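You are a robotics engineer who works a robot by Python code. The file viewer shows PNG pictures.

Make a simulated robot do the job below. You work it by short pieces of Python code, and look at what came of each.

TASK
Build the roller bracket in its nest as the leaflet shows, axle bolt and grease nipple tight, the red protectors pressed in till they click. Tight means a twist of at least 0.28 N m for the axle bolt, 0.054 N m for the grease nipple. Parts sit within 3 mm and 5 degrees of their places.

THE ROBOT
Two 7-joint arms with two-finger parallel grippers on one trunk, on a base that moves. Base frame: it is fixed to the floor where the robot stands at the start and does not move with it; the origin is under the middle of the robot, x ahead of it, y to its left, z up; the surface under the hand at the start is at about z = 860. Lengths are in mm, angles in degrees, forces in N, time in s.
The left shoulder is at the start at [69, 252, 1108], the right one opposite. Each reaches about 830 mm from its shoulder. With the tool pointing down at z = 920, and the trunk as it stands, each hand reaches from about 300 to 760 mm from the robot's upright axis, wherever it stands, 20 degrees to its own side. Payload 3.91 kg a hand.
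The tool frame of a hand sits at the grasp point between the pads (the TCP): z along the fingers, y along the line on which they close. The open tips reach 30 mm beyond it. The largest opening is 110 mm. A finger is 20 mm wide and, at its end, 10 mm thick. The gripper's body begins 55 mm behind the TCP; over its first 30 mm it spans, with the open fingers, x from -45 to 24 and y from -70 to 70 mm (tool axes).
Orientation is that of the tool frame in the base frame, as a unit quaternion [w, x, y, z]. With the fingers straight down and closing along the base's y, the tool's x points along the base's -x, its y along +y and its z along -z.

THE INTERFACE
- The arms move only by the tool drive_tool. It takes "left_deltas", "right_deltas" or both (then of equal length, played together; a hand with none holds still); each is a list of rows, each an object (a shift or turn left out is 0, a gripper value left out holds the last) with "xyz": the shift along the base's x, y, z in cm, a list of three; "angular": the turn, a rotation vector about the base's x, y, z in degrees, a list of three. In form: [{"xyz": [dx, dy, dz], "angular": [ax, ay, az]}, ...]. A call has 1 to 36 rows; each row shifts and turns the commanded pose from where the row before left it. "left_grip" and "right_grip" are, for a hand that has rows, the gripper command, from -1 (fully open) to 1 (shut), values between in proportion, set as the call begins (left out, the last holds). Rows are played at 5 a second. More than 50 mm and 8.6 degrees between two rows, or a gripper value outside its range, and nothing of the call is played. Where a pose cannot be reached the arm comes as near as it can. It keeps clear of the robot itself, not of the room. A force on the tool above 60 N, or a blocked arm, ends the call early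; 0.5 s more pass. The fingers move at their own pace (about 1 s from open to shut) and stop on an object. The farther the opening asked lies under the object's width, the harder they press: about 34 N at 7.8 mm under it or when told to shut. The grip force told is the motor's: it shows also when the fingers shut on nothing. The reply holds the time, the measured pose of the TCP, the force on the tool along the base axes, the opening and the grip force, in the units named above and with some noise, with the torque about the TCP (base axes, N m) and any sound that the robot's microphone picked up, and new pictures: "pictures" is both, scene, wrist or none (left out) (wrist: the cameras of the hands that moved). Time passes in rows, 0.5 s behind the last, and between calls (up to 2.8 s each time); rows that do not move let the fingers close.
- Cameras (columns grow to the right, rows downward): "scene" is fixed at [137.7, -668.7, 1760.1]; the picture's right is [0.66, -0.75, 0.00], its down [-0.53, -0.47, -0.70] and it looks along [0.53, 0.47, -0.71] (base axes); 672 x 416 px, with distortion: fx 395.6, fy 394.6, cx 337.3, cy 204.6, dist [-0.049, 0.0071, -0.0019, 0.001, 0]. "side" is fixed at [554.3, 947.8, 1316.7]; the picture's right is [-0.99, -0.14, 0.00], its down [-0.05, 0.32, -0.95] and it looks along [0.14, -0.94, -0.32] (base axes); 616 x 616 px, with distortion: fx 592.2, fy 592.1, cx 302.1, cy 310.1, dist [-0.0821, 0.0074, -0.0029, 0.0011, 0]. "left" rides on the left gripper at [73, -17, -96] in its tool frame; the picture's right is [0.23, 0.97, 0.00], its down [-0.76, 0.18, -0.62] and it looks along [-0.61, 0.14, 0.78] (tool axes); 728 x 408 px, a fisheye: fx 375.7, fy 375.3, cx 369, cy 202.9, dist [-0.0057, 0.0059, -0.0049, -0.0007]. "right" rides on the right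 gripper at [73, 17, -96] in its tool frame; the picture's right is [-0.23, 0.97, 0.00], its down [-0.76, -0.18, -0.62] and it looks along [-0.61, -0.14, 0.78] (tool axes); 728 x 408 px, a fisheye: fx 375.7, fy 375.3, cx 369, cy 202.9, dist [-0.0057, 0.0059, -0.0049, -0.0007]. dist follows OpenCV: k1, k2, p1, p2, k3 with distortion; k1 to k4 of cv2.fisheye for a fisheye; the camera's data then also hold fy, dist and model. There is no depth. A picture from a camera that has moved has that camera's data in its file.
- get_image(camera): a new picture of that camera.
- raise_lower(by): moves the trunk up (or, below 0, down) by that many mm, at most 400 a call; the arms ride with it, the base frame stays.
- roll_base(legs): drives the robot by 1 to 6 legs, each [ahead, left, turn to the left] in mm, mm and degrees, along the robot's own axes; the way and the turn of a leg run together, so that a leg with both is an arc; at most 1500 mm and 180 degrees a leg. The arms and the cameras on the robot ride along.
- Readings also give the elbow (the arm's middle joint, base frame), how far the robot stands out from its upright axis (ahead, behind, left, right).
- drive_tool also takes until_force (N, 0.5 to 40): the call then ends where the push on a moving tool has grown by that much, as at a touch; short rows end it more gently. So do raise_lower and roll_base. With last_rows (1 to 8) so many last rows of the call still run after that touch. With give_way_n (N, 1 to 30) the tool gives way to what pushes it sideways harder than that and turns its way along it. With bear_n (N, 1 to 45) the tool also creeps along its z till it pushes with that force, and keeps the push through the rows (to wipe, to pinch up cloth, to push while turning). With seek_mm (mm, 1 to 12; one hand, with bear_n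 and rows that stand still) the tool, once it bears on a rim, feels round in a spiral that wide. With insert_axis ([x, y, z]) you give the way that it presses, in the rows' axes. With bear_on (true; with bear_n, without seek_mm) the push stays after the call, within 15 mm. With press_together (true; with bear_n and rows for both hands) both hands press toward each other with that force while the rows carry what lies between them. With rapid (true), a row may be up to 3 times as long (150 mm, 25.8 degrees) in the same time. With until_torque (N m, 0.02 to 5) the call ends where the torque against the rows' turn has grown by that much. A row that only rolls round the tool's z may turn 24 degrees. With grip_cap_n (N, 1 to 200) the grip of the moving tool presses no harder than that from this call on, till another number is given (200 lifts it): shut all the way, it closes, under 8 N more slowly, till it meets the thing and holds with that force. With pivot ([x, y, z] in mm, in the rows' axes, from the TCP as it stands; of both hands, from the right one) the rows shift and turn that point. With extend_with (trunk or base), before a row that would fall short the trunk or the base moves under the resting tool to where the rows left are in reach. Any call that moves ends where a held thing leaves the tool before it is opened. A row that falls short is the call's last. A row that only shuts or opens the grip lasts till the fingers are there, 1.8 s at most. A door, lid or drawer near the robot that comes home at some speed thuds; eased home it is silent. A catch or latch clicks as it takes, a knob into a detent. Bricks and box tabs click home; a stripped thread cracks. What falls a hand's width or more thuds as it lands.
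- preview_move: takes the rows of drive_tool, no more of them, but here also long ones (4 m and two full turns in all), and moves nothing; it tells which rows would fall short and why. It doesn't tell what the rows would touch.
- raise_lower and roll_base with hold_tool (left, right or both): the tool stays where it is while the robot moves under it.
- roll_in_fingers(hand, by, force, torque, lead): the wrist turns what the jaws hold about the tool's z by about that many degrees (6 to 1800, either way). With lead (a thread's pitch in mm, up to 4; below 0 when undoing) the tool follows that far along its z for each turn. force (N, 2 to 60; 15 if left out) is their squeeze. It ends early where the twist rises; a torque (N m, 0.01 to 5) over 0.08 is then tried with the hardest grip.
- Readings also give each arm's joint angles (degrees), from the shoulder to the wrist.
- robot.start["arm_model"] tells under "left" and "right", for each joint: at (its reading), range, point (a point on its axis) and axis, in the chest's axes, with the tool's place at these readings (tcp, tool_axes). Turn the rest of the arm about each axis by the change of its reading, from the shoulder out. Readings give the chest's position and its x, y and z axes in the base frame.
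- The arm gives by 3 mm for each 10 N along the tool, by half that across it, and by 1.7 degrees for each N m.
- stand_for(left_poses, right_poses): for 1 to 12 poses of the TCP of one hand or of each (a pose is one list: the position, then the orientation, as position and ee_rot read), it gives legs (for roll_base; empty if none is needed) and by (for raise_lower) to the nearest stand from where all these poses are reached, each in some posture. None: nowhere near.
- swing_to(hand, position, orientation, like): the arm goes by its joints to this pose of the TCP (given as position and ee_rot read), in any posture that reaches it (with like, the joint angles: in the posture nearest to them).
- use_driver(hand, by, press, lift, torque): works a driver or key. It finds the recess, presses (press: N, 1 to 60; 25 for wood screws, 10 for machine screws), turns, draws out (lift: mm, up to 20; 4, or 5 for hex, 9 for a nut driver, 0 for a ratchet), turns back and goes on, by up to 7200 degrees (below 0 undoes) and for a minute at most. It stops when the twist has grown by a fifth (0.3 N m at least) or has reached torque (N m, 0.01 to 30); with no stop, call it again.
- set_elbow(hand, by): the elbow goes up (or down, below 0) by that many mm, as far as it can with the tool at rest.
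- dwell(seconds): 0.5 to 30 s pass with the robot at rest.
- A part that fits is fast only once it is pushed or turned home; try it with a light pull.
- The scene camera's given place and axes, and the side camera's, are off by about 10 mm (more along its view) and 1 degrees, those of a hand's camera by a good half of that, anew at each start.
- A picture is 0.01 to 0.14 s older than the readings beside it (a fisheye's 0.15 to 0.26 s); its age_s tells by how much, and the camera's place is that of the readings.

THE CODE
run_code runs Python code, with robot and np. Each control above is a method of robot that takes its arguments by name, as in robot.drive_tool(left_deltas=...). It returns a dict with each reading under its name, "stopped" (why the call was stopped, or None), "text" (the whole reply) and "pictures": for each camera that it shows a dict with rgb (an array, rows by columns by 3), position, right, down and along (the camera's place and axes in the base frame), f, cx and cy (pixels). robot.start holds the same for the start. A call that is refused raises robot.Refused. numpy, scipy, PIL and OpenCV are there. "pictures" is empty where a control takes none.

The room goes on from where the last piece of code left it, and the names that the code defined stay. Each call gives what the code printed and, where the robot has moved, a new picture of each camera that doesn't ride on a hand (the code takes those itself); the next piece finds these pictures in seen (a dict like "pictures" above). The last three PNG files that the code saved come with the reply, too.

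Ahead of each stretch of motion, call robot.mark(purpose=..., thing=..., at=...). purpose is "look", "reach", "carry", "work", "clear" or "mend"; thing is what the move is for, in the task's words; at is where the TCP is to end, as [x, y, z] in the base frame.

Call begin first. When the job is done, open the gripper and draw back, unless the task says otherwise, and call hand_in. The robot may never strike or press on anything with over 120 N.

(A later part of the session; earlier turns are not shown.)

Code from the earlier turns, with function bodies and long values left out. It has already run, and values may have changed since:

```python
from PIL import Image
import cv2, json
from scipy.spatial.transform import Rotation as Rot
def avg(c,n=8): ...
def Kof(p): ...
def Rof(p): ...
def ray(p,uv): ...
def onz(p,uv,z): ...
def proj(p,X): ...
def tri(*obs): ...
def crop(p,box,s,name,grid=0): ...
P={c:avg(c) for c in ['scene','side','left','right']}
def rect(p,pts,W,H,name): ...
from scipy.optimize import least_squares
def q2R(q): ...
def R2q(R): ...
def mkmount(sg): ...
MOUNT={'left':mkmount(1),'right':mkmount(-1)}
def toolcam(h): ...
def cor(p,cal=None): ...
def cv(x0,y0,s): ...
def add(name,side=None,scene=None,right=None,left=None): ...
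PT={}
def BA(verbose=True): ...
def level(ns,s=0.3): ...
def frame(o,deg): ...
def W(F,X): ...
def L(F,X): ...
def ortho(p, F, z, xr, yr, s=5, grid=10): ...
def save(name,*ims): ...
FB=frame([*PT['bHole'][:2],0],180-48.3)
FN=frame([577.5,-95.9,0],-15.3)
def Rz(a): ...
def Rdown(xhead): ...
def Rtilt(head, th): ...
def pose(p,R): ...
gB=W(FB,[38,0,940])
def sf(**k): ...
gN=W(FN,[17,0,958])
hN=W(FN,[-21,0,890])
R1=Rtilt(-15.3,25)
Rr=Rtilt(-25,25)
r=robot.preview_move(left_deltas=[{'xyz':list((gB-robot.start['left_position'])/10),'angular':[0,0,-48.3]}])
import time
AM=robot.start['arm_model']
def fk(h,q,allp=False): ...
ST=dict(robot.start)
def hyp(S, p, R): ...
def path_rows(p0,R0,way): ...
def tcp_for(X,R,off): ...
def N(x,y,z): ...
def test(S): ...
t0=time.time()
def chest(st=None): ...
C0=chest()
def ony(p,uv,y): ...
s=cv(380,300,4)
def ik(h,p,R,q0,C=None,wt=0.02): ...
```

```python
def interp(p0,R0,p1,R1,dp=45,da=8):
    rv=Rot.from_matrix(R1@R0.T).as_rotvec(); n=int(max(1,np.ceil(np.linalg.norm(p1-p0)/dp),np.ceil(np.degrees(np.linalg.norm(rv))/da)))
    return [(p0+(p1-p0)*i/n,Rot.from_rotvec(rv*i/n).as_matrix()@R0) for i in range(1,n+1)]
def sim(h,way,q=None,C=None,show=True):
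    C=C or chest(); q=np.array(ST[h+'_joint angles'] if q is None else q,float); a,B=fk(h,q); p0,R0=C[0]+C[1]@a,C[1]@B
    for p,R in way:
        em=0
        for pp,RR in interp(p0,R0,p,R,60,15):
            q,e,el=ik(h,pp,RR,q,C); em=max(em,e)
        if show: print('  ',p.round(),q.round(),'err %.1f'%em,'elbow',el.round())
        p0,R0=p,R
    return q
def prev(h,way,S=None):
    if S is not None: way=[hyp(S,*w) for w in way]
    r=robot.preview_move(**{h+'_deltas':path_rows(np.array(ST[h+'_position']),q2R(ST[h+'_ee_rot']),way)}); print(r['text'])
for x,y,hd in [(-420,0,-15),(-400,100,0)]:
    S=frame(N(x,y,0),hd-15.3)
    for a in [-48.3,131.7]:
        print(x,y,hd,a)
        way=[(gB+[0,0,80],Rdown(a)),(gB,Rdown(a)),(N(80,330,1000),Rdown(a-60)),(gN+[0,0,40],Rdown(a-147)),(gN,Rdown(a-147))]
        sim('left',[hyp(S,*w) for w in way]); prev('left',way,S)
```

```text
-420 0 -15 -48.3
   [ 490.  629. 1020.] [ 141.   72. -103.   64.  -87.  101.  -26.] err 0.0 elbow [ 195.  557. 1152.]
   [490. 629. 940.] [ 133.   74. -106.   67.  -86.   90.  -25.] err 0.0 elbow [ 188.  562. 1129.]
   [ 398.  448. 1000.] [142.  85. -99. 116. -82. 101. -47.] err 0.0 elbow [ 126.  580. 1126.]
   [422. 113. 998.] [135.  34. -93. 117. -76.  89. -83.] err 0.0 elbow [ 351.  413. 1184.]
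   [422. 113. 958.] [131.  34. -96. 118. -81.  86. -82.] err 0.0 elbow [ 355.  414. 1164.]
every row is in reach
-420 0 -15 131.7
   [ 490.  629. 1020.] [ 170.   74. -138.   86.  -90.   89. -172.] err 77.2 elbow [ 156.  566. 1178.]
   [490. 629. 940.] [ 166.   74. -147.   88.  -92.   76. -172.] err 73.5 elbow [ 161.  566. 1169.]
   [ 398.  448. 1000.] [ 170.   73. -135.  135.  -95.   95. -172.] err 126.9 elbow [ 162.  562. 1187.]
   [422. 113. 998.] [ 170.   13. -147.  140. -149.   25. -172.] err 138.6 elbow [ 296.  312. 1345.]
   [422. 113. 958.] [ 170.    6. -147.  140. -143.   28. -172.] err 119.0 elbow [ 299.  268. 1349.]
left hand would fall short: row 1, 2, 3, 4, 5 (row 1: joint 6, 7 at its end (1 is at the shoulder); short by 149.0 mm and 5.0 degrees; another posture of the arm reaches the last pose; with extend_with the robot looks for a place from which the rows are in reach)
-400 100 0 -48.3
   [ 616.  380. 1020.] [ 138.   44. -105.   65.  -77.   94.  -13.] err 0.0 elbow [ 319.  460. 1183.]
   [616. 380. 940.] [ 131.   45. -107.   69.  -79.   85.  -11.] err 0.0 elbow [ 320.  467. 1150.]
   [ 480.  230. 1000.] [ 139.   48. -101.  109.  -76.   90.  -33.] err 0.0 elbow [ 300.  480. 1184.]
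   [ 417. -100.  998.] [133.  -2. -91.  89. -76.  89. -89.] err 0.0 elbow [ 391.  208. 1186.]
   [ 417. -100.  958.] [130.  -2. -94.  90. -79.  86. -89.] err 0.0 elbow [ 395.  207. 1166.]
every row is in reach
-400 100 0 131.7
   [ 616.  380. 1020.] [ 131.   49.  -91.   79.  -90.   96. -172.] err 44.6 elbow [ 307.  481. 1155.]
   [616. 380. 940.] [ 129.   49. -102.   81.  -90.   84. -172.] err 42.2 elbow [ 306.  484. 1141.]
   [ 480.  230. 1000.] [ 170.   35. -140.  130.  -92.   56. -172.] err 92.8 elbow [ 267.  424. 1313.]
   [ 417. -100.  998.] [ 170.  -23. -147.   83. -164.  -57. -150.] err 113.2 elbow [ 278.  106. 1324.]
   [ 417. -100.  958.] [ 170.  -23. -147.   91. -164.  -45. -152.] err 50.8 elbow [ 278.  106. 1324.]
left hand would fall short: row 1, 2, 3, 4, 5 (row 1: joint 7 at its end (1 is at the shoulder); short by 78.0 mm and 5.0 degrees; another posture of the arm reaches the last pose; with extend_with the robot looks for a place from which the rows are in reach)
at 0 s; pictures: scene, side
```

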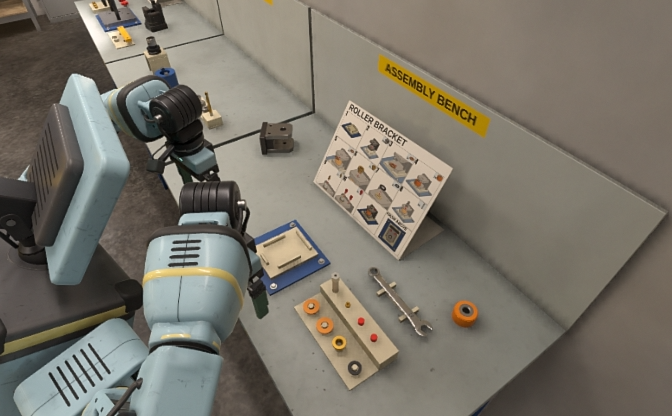

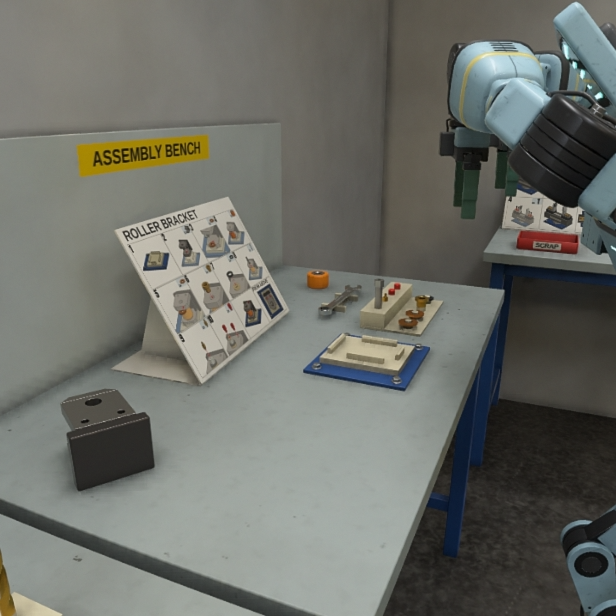

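```python
NH=-15.3
def tp(X,head,th=25,off=(-7,0,25)):
    R=Rtilt(head+NH,th); return tcp_for(X,R,off),R
for x,y,hd in [(-435,0,-15),(-430,20,-5)]:
    S=frame(N(x,y,0),hd+NH); print(x,y,hd)
    way=[(gB+[0,0,80],Rdown(-48.3)),(gB,Rdown(-48.3))]
    sim('left',[hyp(S,*w) for w in way]); prev('left',way,S)
    for sg in [1,-1]:
        way=[(N(-80,-280,1100),Rtilt(NH+90*sg,70)),tp(N(-28,-195,960),20),tp(N(-28,-195,874),20),tp(N(-90,-30,900),20),tp(hN,20),tp(N(-90,-30,900),20),tp(N(0,-420,1000),10),tp(N(277,-427,870),0),tp(N(0,-420,1000),10),tp(N(-90,-30,900),0),tp(hN,0)]
        print(' sg',sg); sim('right',[hyp(S,*w) for w in way]); prev('right',way,S)
```

```text
-435 0 -15
   [ 504.  632. 1020.] [ 140.   68. -103.   59.  -87.  100.  -28.] err 0.0 elbow [ 212.  549. 1155.]
   [504. 632. 940.] [ 132.   71. -105.   62.  -85.   89.  -27.] err 0.0 elbow [ 205.  555. 1130.]
every row is in reach
 sg 1
   [ 415. -179. 1100.] [  8. 147.  31. 114. 159. -62. 108.] err 0.0 elbow [ 197. -421. 1366.]
   [427. -94. 977.] [-21. 147.  29. 144. 164.  49. 135.] err 26.5 elbow [ 306. -422. 1272.]
   [427. -94. 891.] [-43. 147.  36. 143. 164.  66. 122.] err 13.6 elbow [ 352. -420. 1170.]
   [325.  49. 917.] [-66. 147.  60. 144. 164.  58. 103.] err 77.9 elbow [ 360. -413. 1066.]
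   [384.  96. 907.] [-66. 147.  64. 137. 164.  50. 105.] err 96.9 elbow [ 361. -412. 1068.]
   [325.  49. 917.] [-66. 147.  60. 144. 164.  58. 103.] err 84.4 elbow [ 360. -413. 1066.]
   [ 511. -301. 1017.] [ 11. 126.  -1. 133. 159.  21. 134.] err 52.6 elbow [ 158. -524. 1282.]
   [ 779. -233.  887.] [-59. 147.  56.  69. 164.  15. 128.] err 15.8 elbow [ 362. -413. 1100.]
   [ 511. -301. 1017.] [ 11. 125.  -1. 133. 161.  21. 133.] err 4.4 elbow [ 157. -525. 1280.]
   [322.  55. 917.] [-66. 147.  60. 144. 164.  65. 111.] err 123.0 elbow [ 360. -413. 1066.]
   [381. 102. 907.] [-66. 147.  63. 139. 164.  60. 111.] err 137.9 elbow [ 361. -412. 1067.]
right hand would fall short: row 2, 3, 4, 5, 6, 7, 8, 9, 10, 11 (row 2: joint 2, 4, 5 at its end (1 is at the shoulder); short by 51.0 mm and 27.0 degrees; another posture of the arm reaches the last pose; with extend_with the robot looks for a place from which the rows are in reach)
 sg -1
   [ 415. -179. 1100.] [ -23.  147.   78.  115.  113. -103.  -29.] err 0.0 elbow [ 305. -410. 1285.]
   [427. -94. 977.] [ -66.  127.   84.  144.   20.  -55. -104.] err 30.5 elbow [ 291. -502. 1084.]
   [427. -94. 891.] [-66. 132.  61. 143.  -9. -60. -85.] err 11.6 elbow [ 308. -484. 1071.]
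   [325.  49. 917.] [-66. 147.  67. 144.  -0. -57. -84.] err 74.8 elbow [ 361. -411. 1069.]
   [384.  96. 907.] [-66. 147.  71. 138.   3. -50. -87.] err 91.8 elbow [ 362. -411. 1071.]
   [325.  49. 917.] [-66. 147.  67. 144.  -0. -57. -84.] err 79.5 elbow [ 361. -411. 1069.]
   [ 511. -301. 1017.] [ -60.   95.   87.  133.   47.  -32. -133.] err 48.0 elbow [ 127. -582. 1106.]
   [ 779. -233.  887.] [ -66.  146.   73.   69.   22.  -19. -101.] err 0.0 elbow [ 358. -417. 1072.]
   [ 511. -301. 1017.] [ -41.   95.   67.  133.   46.  -31. -131.] err 0.0 elbow [ 128. -582. 1116.]
   [322.  55. 917.] [-66. 147.  70. 144.   6. -64. -78.] err 118.7 elbow [ 362. -411. 1071.]
   [381. 102. 907.] [-66. 147.  72. 140.   6. -60. -79.] err 131.7 elbow [ 362. -410. 1072.]
right hand would fall short: row 1, 2, 3, 4, 5, 6, 7, 8, 10, 11 (row 1: the arm would meet the other arm; short by 11.0 mm and 7.0 degrees; another posture of the arm reaches the last pose; with extend_with the robot looks for a place from which the rows are in reach)
-430 20 -5
   [ 603.  515. 1020.] [ 136.   50. -104.   51.  -81.   96.  -28.] err 0.0 elbow [ 298.  486. 1171.]
   [603. 515. 940.] [ 129.   52. -105.   55.  -81.   88.  -26.] err 0.0 elbow [ 295.  495. 1138.]
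every row is in reach
 sg 1
   [ 375. -268. 1100.] [ 26. 141.  11. 122. 158. -62. 106.] err 0.0 elbow [ 113. -460. 1366.]
   [ 401. -187.  977.] [ -8. 125.  15. 144. 164.  29. 125.] err 60.4 elbow [ 211. -523. 1245.]
   [ 401. -187.  891.] [-66. 112.  53. 144. 154.  50. 102.] err 48.9 elbow [ 215. -552. 1076.]
   [325. -29. 917.] [-66. 147.  56. 144. 164.  72. 108.] err 77.4 elbow [ 359. -414. 1064.]
   [391.   7. 907.] [-66. 147.  59. 143. 164.  73. 107.] err 57.2 elbow [ 360. -413. 1065.]
   [325. -29. 917.] [-66. 147.  56. 144. 164.  72. 108.] err 77.4 elbow [ 359. -414. 1064.]
   [ 448. -406. 1017.] [ 50. 120. -42. 137. 162.  14. 123.] err 87.9 elbow [  36. -551. 1255.]
   [ 724. -385.  887.] [-43. 138.  30.  82. 161.  22. 145.] err 0.0 elbow [ 323. -464. 1164.]
   [ 448. -406. 1017.] [ 45. 123. -39. 137. 148.  16. 139.] err 0.0 elbow [  46. -541. 1275.]
   [323. -22. 917.] [-66. 147.  55. 144. 164.  80. 116.] err 114.0 elbow [ 359. -414. 1064.]
   [390.  14. 907.] [-66. 147.  58. 144. 164.  81. 114.] err 100.9 elbow [ 360. -413. 1065.]
right hand would fall short: row 2, 3, 4, 5, 6, 7, 10, 11 (row 2: joint 4 at its end (1 is at the shoulder); short by 72.0 mm and 39.0 degrees; another posture of the arm reaches the last pose; with extend_with the robot looks for a place from which the rows are in reach)
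 sg -1
   [ 375. -268. 1100.] [  2. 138.  51. 125. 120. -93. -32.] err 0.0 elbow [ 206. -460. 1331.]
   [ 401. -187.  977.] [ -66.  102.   83.  144.   32.  -34. -118.] err 71.5 elbow [ 169. -572. 1094.]
   [ 401. -187.  891.] [-66. 112.  53. 144. -26. -50. -78.] err 48.9 elbow [ 215. -552. 1076.]
   [325. -29. 917.] [-66. 147.  58. 144. -11. -71. -74.] err 77.3 elbow [ 360. -413. 1065.]
   [391.   7. 907.] [-66. 147.  68. 144.   1. -73. -80.] err 53.5 elbow [ 361. -411. 1069.]
   [325. -29. 917.] [-66. 147.  58. 144. -11. -71. -74.] err 77.3 elbow [ 360. -413. 1065.]
   [ 448. -406. 1017.] [ 21. 145. -36. 137. -63. -39.   2.] err 87.9 elbow [ 129. -456. 1366.]
   [ 724. -385.  887.] [-38. 147.  16.  82. -29. -26. -12.] err 0.0 elbow [ 342. -428. 1191.]
   [ 448. -406. 1017.] [ 33. 133. -36. 137. -54. -25. -13.] err 0.0 elbow [  80. -507. 1324.]
   [323. -22. 917.] [-66. 147.  70. 144.  13. -80. -73.] err 109.9 elbow [ 362. -411. 1071.]
   [390.  14. 907.] [-66. 147.  70. 144.   7. -80. -73.] err 93.8 elbow [ 362. -411. 1071.]
right hand would fall short: row 2, 3, 4, 5, 6, 7, 8, 10, 11 (row 2: joint 4 at its end (1 is at the shoulder); short by 97.0 mm and 75.0 degrees; another posture of the arm reaches the last pose; with extend_with the robot looks for a place from which the rows are in reach)
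at 0 s; pictures: scene, side
```

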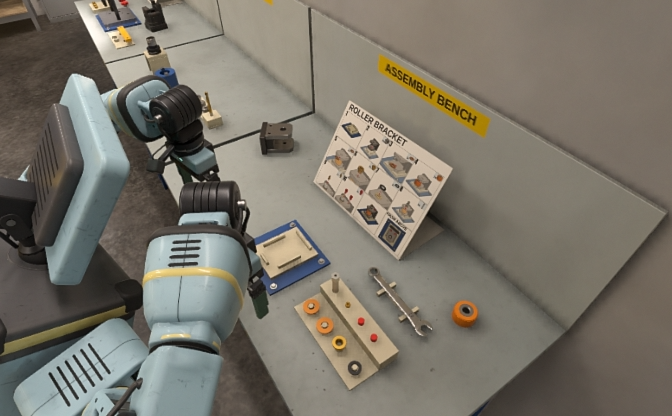

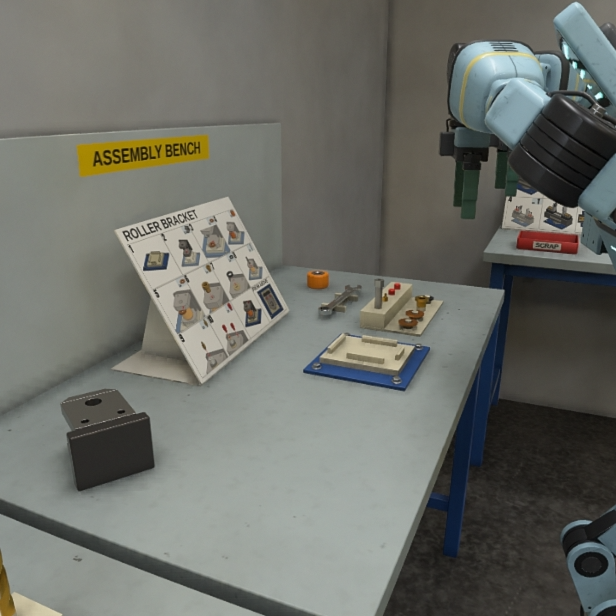

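```python
LOG=[]
def upd(r,show='both'):
    global ST
    if 'left_position' in r or 'right_position' in r: ST={**ST,**r}
    LOG.append(r)
    print('t',r.get('time_s'),'stopped:',r['stopped'],{k:v for k,v in r.items() if k not in robot.start})
    for h in (['left','right'] if show=='both' else [show]):
        print(' ',h,'N',L(FN,ST[h+'_position']),'F',ST[h+'_wrist_force'],'M',ST[h+'_moment'],'gap',ST[h+'_finger_gap'],ST[h+'_finger_force'],'q',np.round(ST[h+'_joint angles']).astype(int).tolist())
    return r
def leg_to(xn,yn,hd):
    x,y,a=ST['robot x, y, heading']; D=L(frame([x,y,0],a),N(xn,yn,0)); turn=hd+NH-a; t=np.radians(turn)
    v=Rz(-turn/2)@D*((t/2)/np.sin(t/2) if abs(t)>1e-6 else 1)
    return [float(v[0]),float(v[1]),float(turn)]
def shot(c,n=4):
    p=avg(c,n); p['cam']=c; return p
def campose(p):
    t,Rm=MOUNT[p['cam']]; R=Rof(p).T@Rm; R=Rot.from_matrix(R).as_matrix(); return p['position']-R@t,R
lg=leg_to(-420,20,-5); print(lg)
robot.mark(purpose='reach',thing='roller bracket',at=[float(v) for v in gB])
r=upd(robot.roll_base(legs=[lg])); print(r['text'])
L1,R1p=shot('left'),shot('right')
for p in (L1,R1p):
    h=p['cam']; a,B=campose(p); print(a-ST[h+'_position'],np.degrees(Rot.from_matrix(B@q2R(ST[h+'_ee_rot']).T).as_rotvec()))
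def overlay(p,s=2,box=None,pts=None,lines=(),name=None,grid=0):
    H,Wd=p['rgb'].shape[:2]; box=box or (0,0,Wd,H); a=crop(p,box,s,None,grid); q=cor(p)
    T=lambda uv:((np.atleast_2d(uv)-box[:2]+.5)*s-.5)
    for n in (pts or []):
        if (PT[n]-q['position'])@q['along']>0:
            u=T(proj(q,PT[n]))[0]
            if np.abs(u).max()<5000: cv2.drawMarker(a,(int(round(u[0])),int(round(u[1]))),(255,0,255),cv2.MARKER_CROSS,7,1)
    for ln in lines:
        u=T(proj(q,ln)); cv2.polylines(a,[np.round(u*16).astype(np.int32)],False,(0,255,0),1,cv2.LINE_AA,4)
    if name: Image.fromarray(a).save(name)
    return a
overlay(L1,pts=list(PT),name='a.png'); overlay(R1p,pts=list(PT),name='b.png');
```

```text
[168.7674196643298, 65.0562540632393, -20.3]
t 1.9 stopped: None {}
  left N [   3.52  -42.06 1189.2 ] F [-0.3, 0.4, -0.4] M [0.0, 0.01, 0.01] gap 110.0 0.0 q [148, 5, -79, 79, -63, 107, -99]
  right N [-128.33 -293.77 1189.8 ] F [-0.1, 0.3, -0.7] M [0.02, 0.02, 0.0] gap 109.9 0.0 q [30, 131, 35, 120, 142, -93, 45]
time_s: 1.9
left_position: [569.8, -137.4, 1189.2]
left_ee_rot: [0.0, 0.173, 0.985, 0.0]
left_wrist_force: [-0.3, 0.4, -0.4]
left_moment: [0.0, 0.01, 0.01]
left_finger_gap: 110.0
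left_finger_force: 0.0
left_joint angles: [148.0, 5.3, -78.9, 79.2, -63.1, 107.3, -99.0]
left_elbow: [596.5, 148.2, 1275.5]
right_position: [376.2, -345.4, 1189.8]
right_ee_rot: [-0.001, 0.174, 0.985, 0.0]
right_wrist_force: [-0.1, 0.3, -0.7]
right_moment: [0.02, 0.02, 0.0]
right_finger_gap: 109.9
right_finger_force: 0.0
right_joint angles: [29.9, 131.0, 35.0, 120.2, 142.2, -93.1, 44.8]
right_elbow: [90.1, -457.9, 1342.3]
trunk travel left (down, up): [-373.0, 142.0]
robot x, y, heading: [171.1, 34.6, -20.0]
stands out: [478.0, 300.0, 321.0, 572.0]
chest position: [221.7, 19.0, 1117.9]
chest axes: [[0.8204, -0.2982, -0.4879], [0.3415, 0.9399, -0.0002], [0.4586, -0.1665, 0.8729]]
[ 0.03 -1.11  0.11] [-0.07  0.    0.08]
[ 0.47 -0.6   0.18] [-0.02 -0.09  0.07]
at 2 s; pictures: scene, side, a.png, b.png
```

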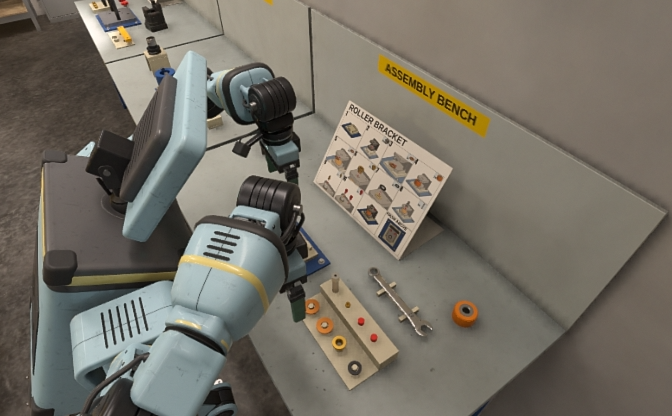

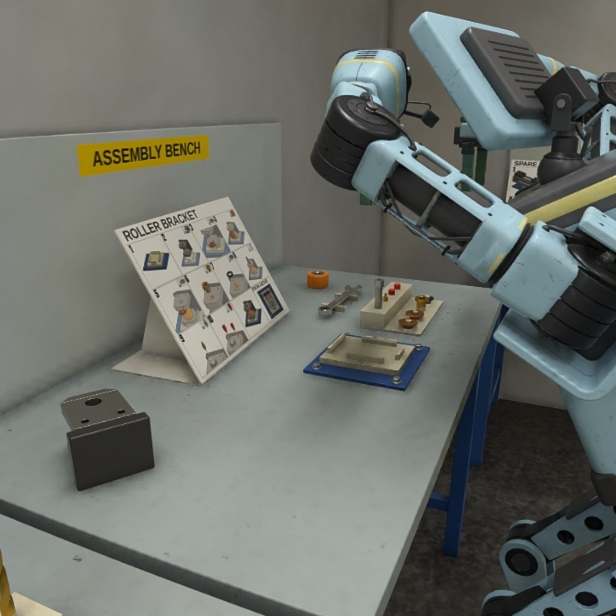

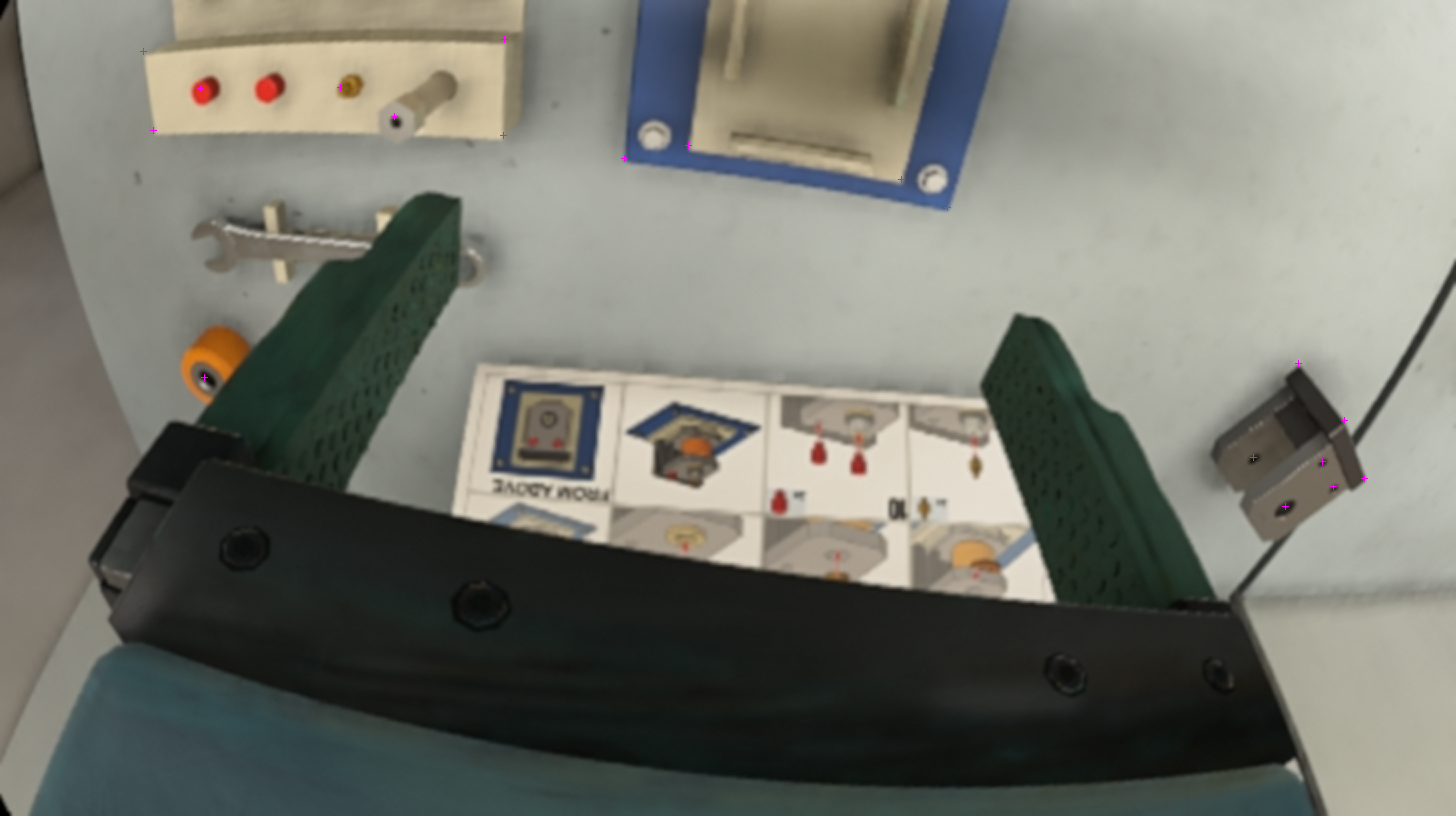

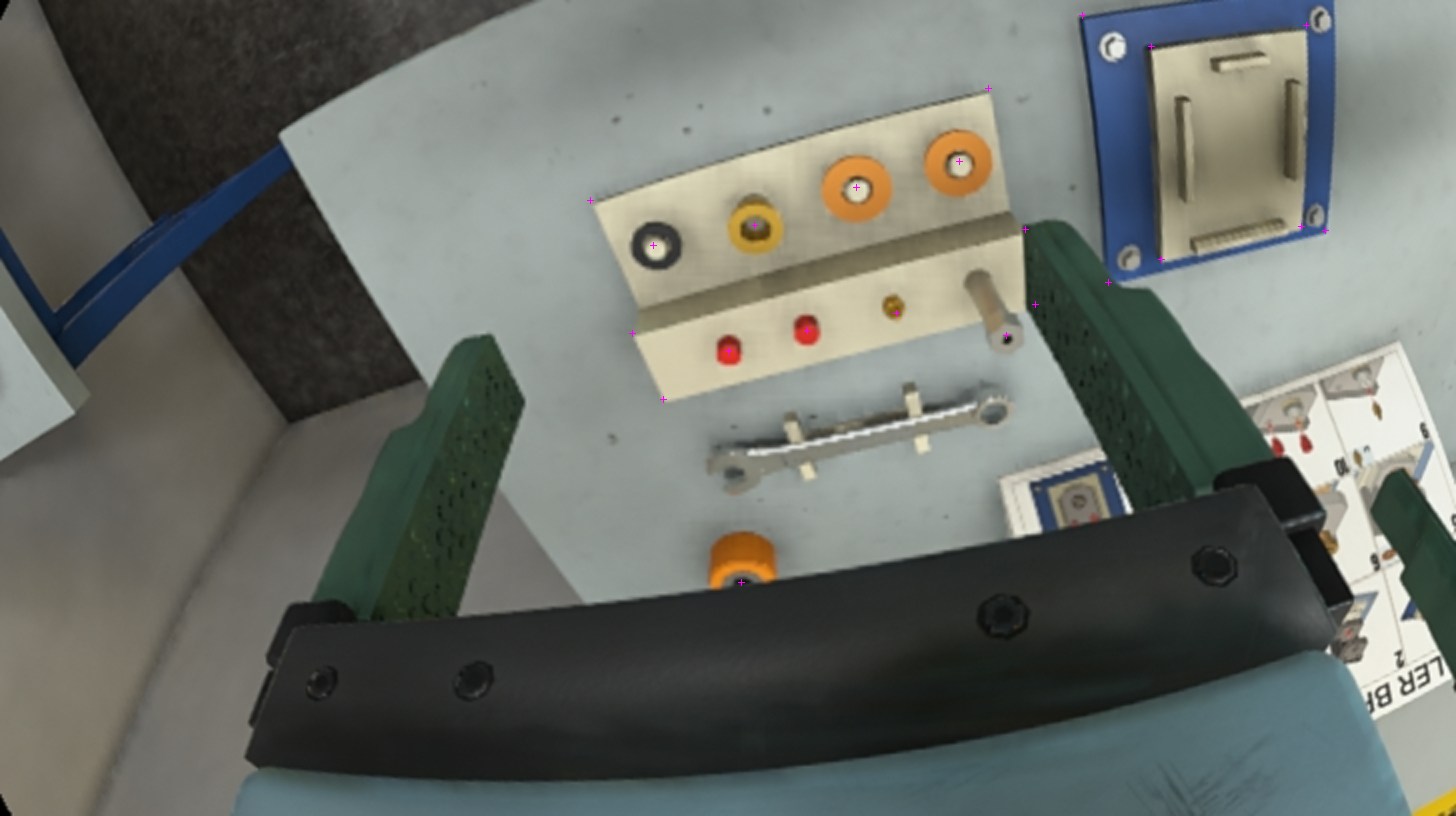

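```python
from scipy.spatial.transform import Slerp
from scipy.ndimage import gaussian_filter1d
def cur(h): return np.array(ST[h+'_position'],float),q2R(ST[h+'_ee_rot'])
CMD={}
def dense(p0,R0,way,v,w,blend):
    ps=[p0]+[np.array(a,float) for a,b in way]; Rs=[R0]+[b for a,b in way]; T=[0]
    for i in range(1,len(ps)):
        vv=v[i-1] if isinstance(v,(list,tuple)) else v
        T.append(T[-1]+max(1e-3,np.linalg.norm(ps[i]-ps[i-1])/vv,np.degrees(Rot.from_matrix(Rs[i]@Rs[i-1].T).magnitude())/w))
    dt=0.02; pad=2*blend; t=np.clip(np.arange(-pad,T[-1]+pad+dt,dt),0,T[-1])
    X=np.stack([np.interp(t,T,[p[k] for p in ps]) for k in range(3)],1); Q=Slerp(T,Rot.from_matrix(np.array(Rs)))(t).as_quat()
    for i in range(1,len(Q)):
        if Q[i]@Q[i-1]<0: Q[i]=-Q[i]
    if blend>0: X=gaussian_filter1d(X,blend/dt,axis=0,mode='nearest',truncate=2); Q=gaussian_filter1d(Q,blend/dt,axis=0,mode='nearest',truncate=2)
    return X,Q,T[-1]+2*pad*0.7
def plan(ways,v=42,w=7.2,blend=0.6,hold=0,frm='cmd'):
    D={}
    for h,way in ways.items():
        p0,R0=CMD[h] if (frm=='cmd' and h in CMD) else cur(h); D[h]=(p0,R0,*dense(p0,R0,way,v,w,blend))
    n=max(1,int(np.ceil(max(d[4] for d in D.values())-1e-6)))
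    while True:
        out={}
        for h,(p0,R0,X,Q,T) in D.items():
            ix=np.round(np.arange(1,n+1)/n*(len(X)-1)).astype(int); pts=[(X[i],Rot.from_quat(Q[i]).as_matrix()) for i in ix]; pts[-1]=(np.array(ways[h][-1][0],float),ways[h][-1][1])
            out[h+'_deltas']=path_rows(p0,R0,pts)+[{'xyz':[0,0,0],'angular':[0,0,0]}]*hold
        if all(np.linalg.norm(r['xyz'])<4.95 and np.linalg.norm(r['angular'])<8.5 for o in out.values() for r in o): return out
        n+=1
def go(left=None,right=None,v=42,w=7.2,blend=0.6,hold=0,frm='cmd',check=True,dry=False,**kw):
    ways={h:x for h,x in [('left',left),('right',right)] if x is not None}
    rows=plan(ways,v,w,blend,hold,frm); n=len(list(rows.values())[0])
    if check or dry:
        t=robot.preview_move(**rows)['text']
        if dry: print(n,'rows:',t); return
        if 'every row is in reach' not in t: raise RuntimeError(t)
    r=robot.drive_tool(**rows,**kw); upd(r,'both' if len(ways)==2 else list(ways)[0])
    for h in ways:
        p,R=cur(h); print('   n',n,'off',FN[1].T@(p-ways[h][-1][0]),FN[1].T@np.degrees(Rot.from_matrix(R@ways[h][-1][1].T).as_rotvec()))
        if r['stopped'] or any(k in kw for k in('bear_n','give_way_n')): CMD.pop(h,None)
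        else: CMD[h]=(np.array(ways[h][-1][0],float),ways[h][-1][1])
    return r
def mark(purpose,thing,at): robot.mark(purpose=purpose,thing=thing,at=[round(float(v),1) for v in at])
def circ(c,r,n=48):
    a=np.linspace(0,2*np.pi,n+1); return np.array(c,float)+np.c_[r*np.cos(a),r*np.sin(a),0*a]
def poly(pts,close=True,n=8):
    pts=[np.array(p,float) for p in pts]; pts=pts+pts[:1] if close else pts
    return np.vstack([np.linspace(a,b,n) for a,b in zip(pts[:-1],pts[1:])])
def brk_lines(F,z0):
    out=[]; ch=[(62,39.5),(-22,39.5),(-34,27),(-34,-27),(-22,-39.5),(62,-39.5)]
    for z in (0,14,63,77): out.append(W(F,poly([(x,y,z0+z) for x,y in ch],False)))
    for z in (0,77): out.append(W(F,poly([(62,50,z0+z),(80,50,z0+z),(80,-50,z0+z),(62,-50,z0+z)])))
    out+= [W(F,circ((0,0,z0+77),11)),W(F,circ((47,24,z0+77),5)),W(F,circ((47,-24,z0+77),5)),W(F,circ((0,0,z0+14),6))]
    return out
mark('reach','roller bracket',gB)
go(left=[(N(110,300,1120),Rdown(-105)),(gB+[0,0,75],Rdown(-48.3))])
L2=shot('left'); overlay(L2,lines=brk_lines(FB,858.7),name='a.png'); crop(L2,(200,0,560,300),4,'b.png',10);
```

```text
t 6.9 stopped: None {"left joints allow a turn about the tool's z of": [140.0, -200.0]}
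  left N [ 215.83  482.87 1014.5 ] F [-0.2, 0.3, -0.4] M [-0.05, 0.0, 0.0] gap 110.0 0.0 q [136, 51, -104, 54, -81, 96, -26]
   n 23 off [ 0.1   2.51 -0.5 ] [ 0.26  0.19 -0.01]
at 7 s; pictures: scene, side, a.png, b.png
```

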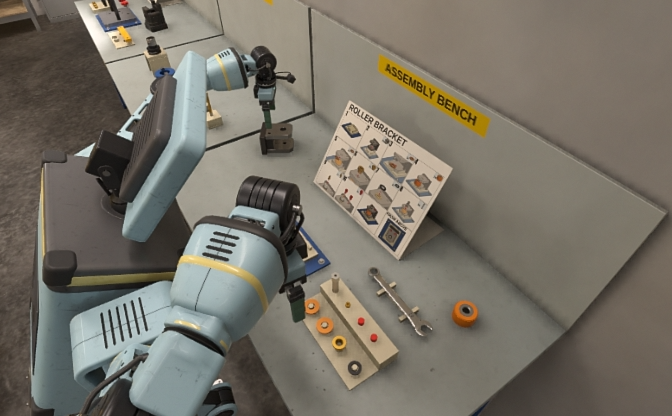

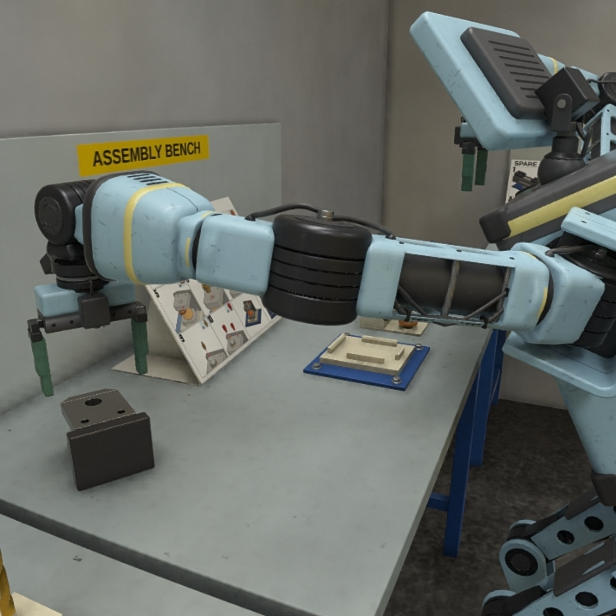

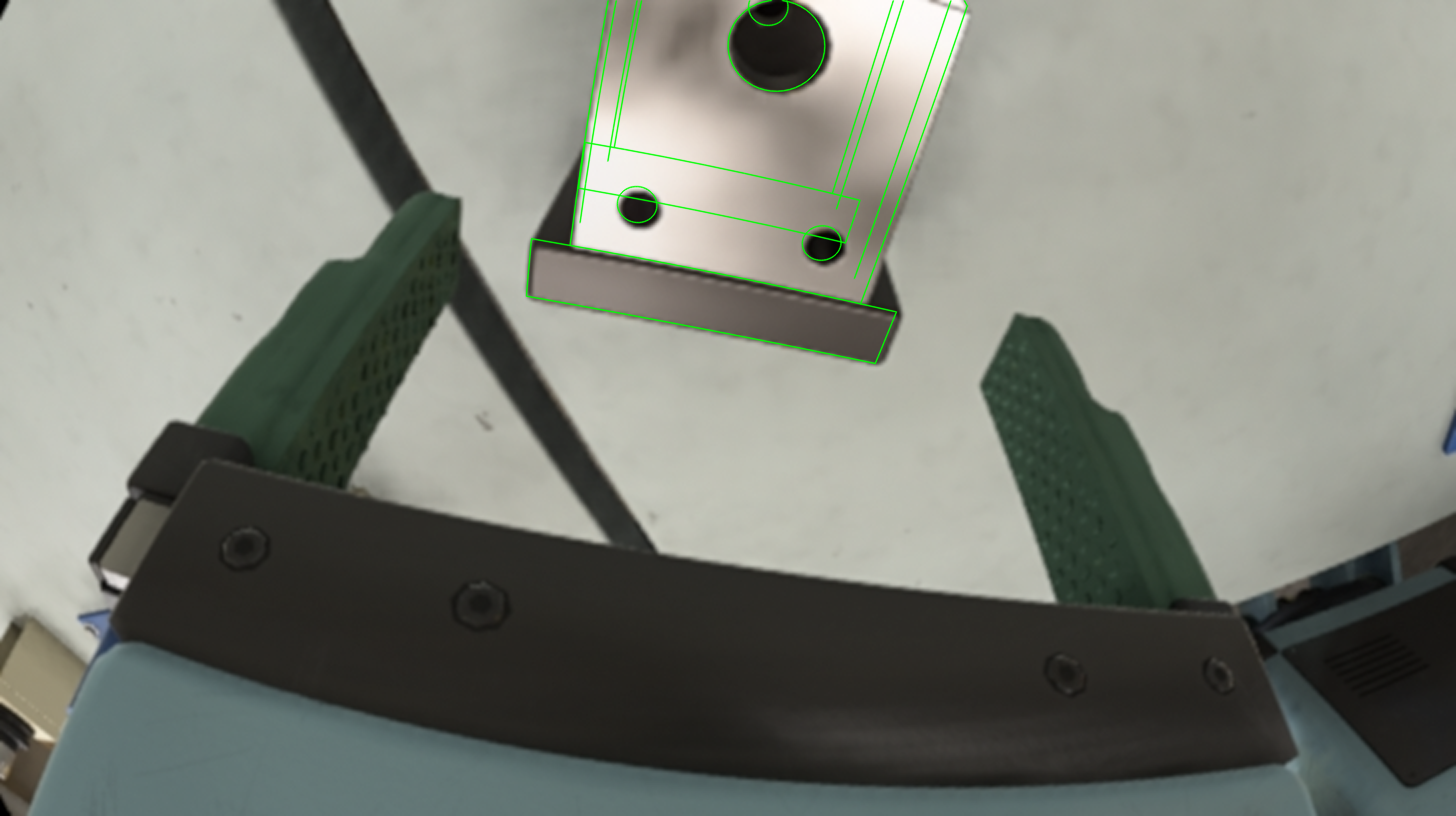

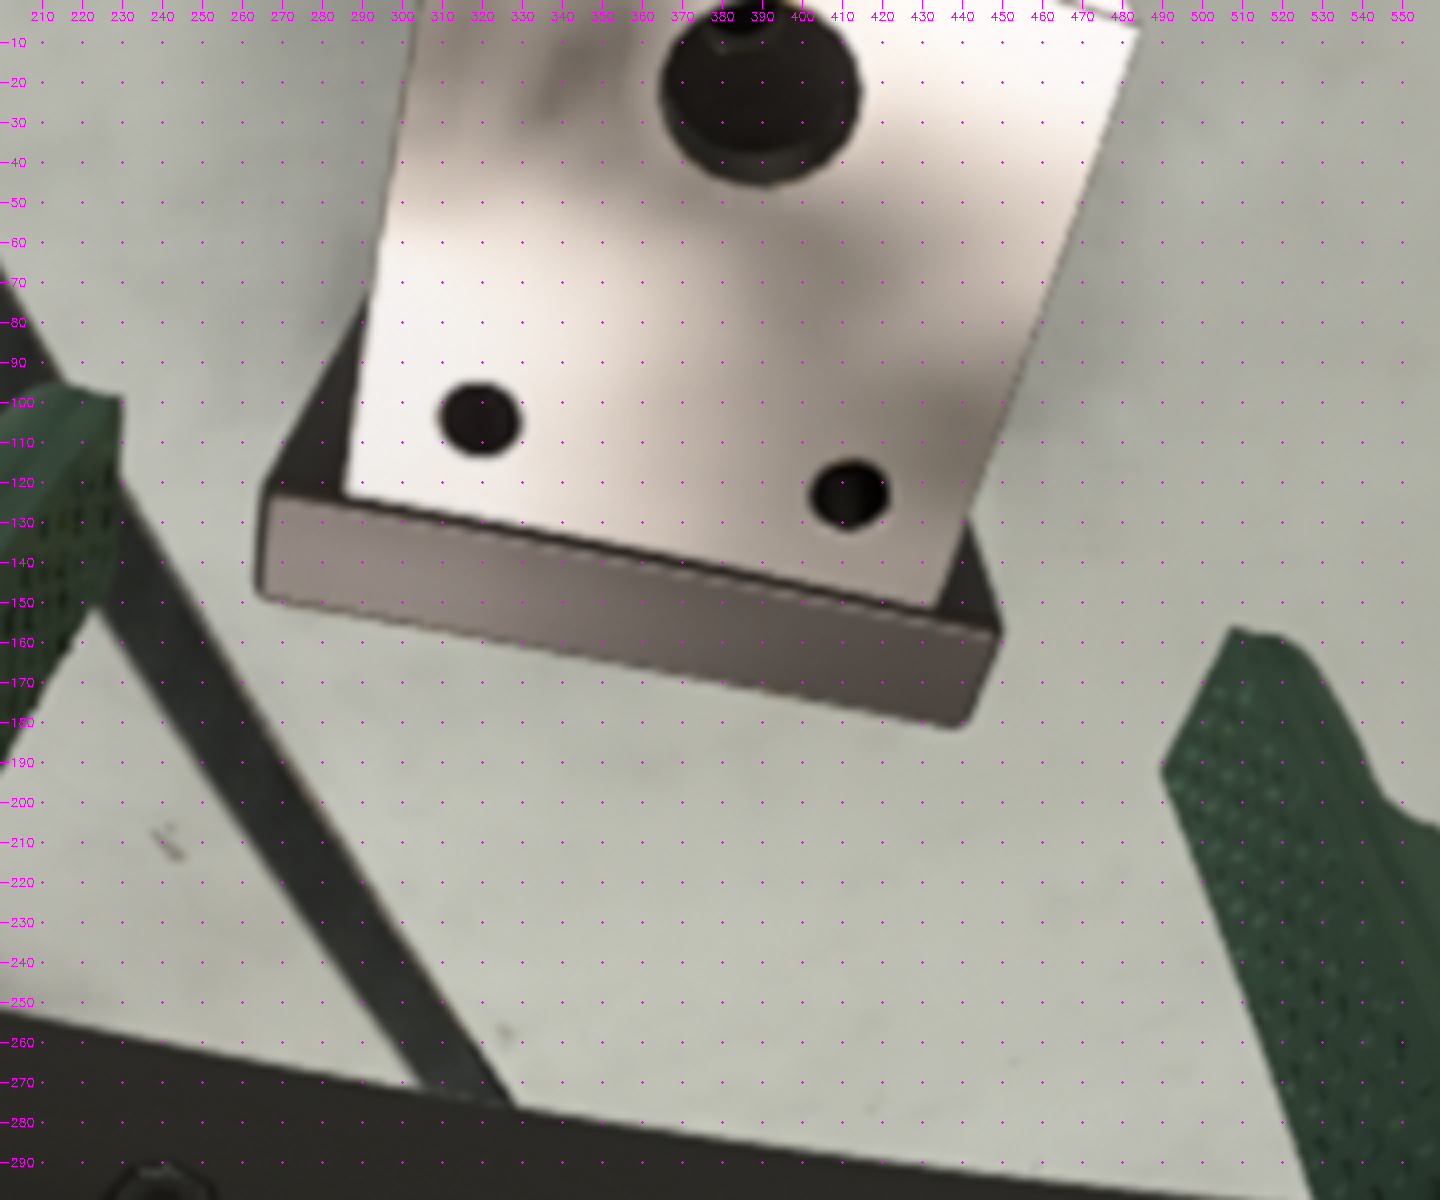

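```python
from scipy.ndimage import map_coordinates
def samp(p,X,ch=None):
    uv=np.atleast_2d(proj(cor(p),X.reshape(-1,3))); im=p['rgb'].astype(float)
    v=np.stack([map_coordinates(im[...,k],[uv[:,1],uv[:,0]],order=1,cval=np.nan) for k in range(3)],-1)
    return v.reshape(X.shape[:-1]+(3,))
def fitc(p,c,r,band=2.5,wv=None,arc=(0,360),fixr=False,it=2):
    # circle on a level plane; wv: colour weights whose value rises outward at the edge; arc in nest-frame degrees
    c=np.array(c,float)
    for k in range(it):
        a=np.radians(np.concatenate([np.arange(x,y,4) for x,y in np.atleast_2d(arc)])+NH); rr=np.arange(r-band,r+band,0.05)
        X=c+np.stack([np.outer(np.cos(a),rr),np.outer(np.sin(a),rr),np.zeros((len(a),len(rr)))],-1)
        V=samp(p,X); G=gaussian_filter1d(V,6,axis=1,order=1,mode='nearest')
        g=np.linalg.norm(G,axis=2) if wv is None else G@np.array(wv,float)
        ok=~np.isnan(g).any(1); g=g[ok]; a=a[ok]; j=g.argmax(1); m=(j>2)&(j<len(rr)-3)
        E=c[:2]+np.c_[np.cos(a),np.sin(a)][m]*rr[j[m],None]
        s=least_squares(lambda x:np.linalg.norm(E-x[:2],axis=1)-(r if fixr else x[2]),[*c[:2],r],loss='cauchy',f_scale=0.2)
        c[:2]=s.x[:2]; r=s.x[2]; band=max(1.5,band*0.7)
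    return c,round(float(r),2),round(float(np.median(np.abs(s.fun))),2),len(E)
def brk_fit(p,F,z):
    hs=[fitc(p,W(F,(x,y,z)),r,wv=(1,1,1)) for x,y,r in[(0,0,11),(47,24,5),(47,-24,5)]]
    for h_ in hs: print('  hole',L(F,h_[0]),h_[1:])
    m=(hs[1][0]+hs[2][0])/2; d=m-hs[0][0]; e=hs[1][0]-hs[2][0]
    a1=np.degrees(np.arctan2(d[1],d[0])); a2=np.degrees(np.arctan2(-e[0],e[1])); print('  len',np.linalg.norm(d),np.linalg.norm(e),'ang',a1,a2)
    return frame([*hs[0][0][:2],0],(a1+a2)/2),(a1+a2)/2,hs
FB,aB,hsB=brk_fit(L2,FB,935.7)
print(campose(L2)[0]-cur('left')[0])
gB=W(FB,[38,0,941])
go(left=[(gB,Rdown(aB-180))],frm='meas',v=25)
L3=shot('left'); brk_fit(L3,FB,935.7); print(L(FB,campose(L3)[0]))
def grip(h,val,**kw):
    return upd(robot.drive_tool(**{h+'_deltas':[{'xyz':[0,0,0]}],h+'_grip':val},**kw),h)
overlay(L3,lines=brk_lines(FB,858.7),name='a.png')
if np.linalg.norm(campose(L3)[0]-gB)<3.5: grip('left',1)
L4=shot('left'); brk_fit(L4,FB,935.7); overlay(L4,lines=brk_lines(FB,858.7),name='b.png');
```

```text
hole [ -0.08   0.88 935.7 ] (11.44, 0.05, 74)
  hole [ 48.02  25.19 935.7 ] (5.1, 0.06, 90)
  hole [ 48.31 -23.02 935.7 ] (5.19, 0.05, 90)
  len 48.24730222961858 48.21095055641325 ang 131.93958036280608 132.0461866508009
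[-1.88 -2.6   0.41]
t 8.2 stopped: None {"left joints allow a turn about the tool's z of": [140.0, -190.0]}
  left N [212.93 478.34 940.1 ] F [-1.4, 0.3, -1.5] M [0.02, 0.0, -0.01] gap 110.0 0.0 q [129, 53, -104, 58, -82, 88, -24]
   n 5 off [-2.29 -1.07 -0.9 ] [-0.23  0.03 -0.41]
  hole [  0.31  -0.39 935.7 ] (11.32, 0.05, 90)
  hole [ 47.87  23.26 935.7 ] (5.08, 0.05, 90)
  hole [ 47.82 -24.16 935.7 ] (5.19, 0.06, 90)
  len 47.53157820682173 47.42097064329431 ang 131.92757524394864 131.9307423092848
[ 38.84   2.39 940.93]
t 9.3 stopped: None {'left_mean force': [3.17, 1.61, 0.41], 'right_mean force': [-0.09, -0.09, -0.06], "left joints allow a turn about the tool's z of": [140.0, -190.0]}
  left N [214.18 479.82 941.  ] F [5.5, 3.3, -0.1] M [-0.01, 0.06, -0.02] gap 80.0 33.5 q [129, 53, -104, 58, -82, 88, -24]
  hole [  1.55   0.81 935.7 ] (11.67, 0.06, 90)
  hole [ 50.45  25.41 935.7 ] (5.01, 0.11, 79)
  hole [ 49.14 -23.57 935.7 ] (3.94, 0.5, 82)
  len 48.24782930291974 48.996371671476695 ang 132.1211545121586 130.4547893310854
at 9 s; pictures: scene, side, a.png, b.png
```

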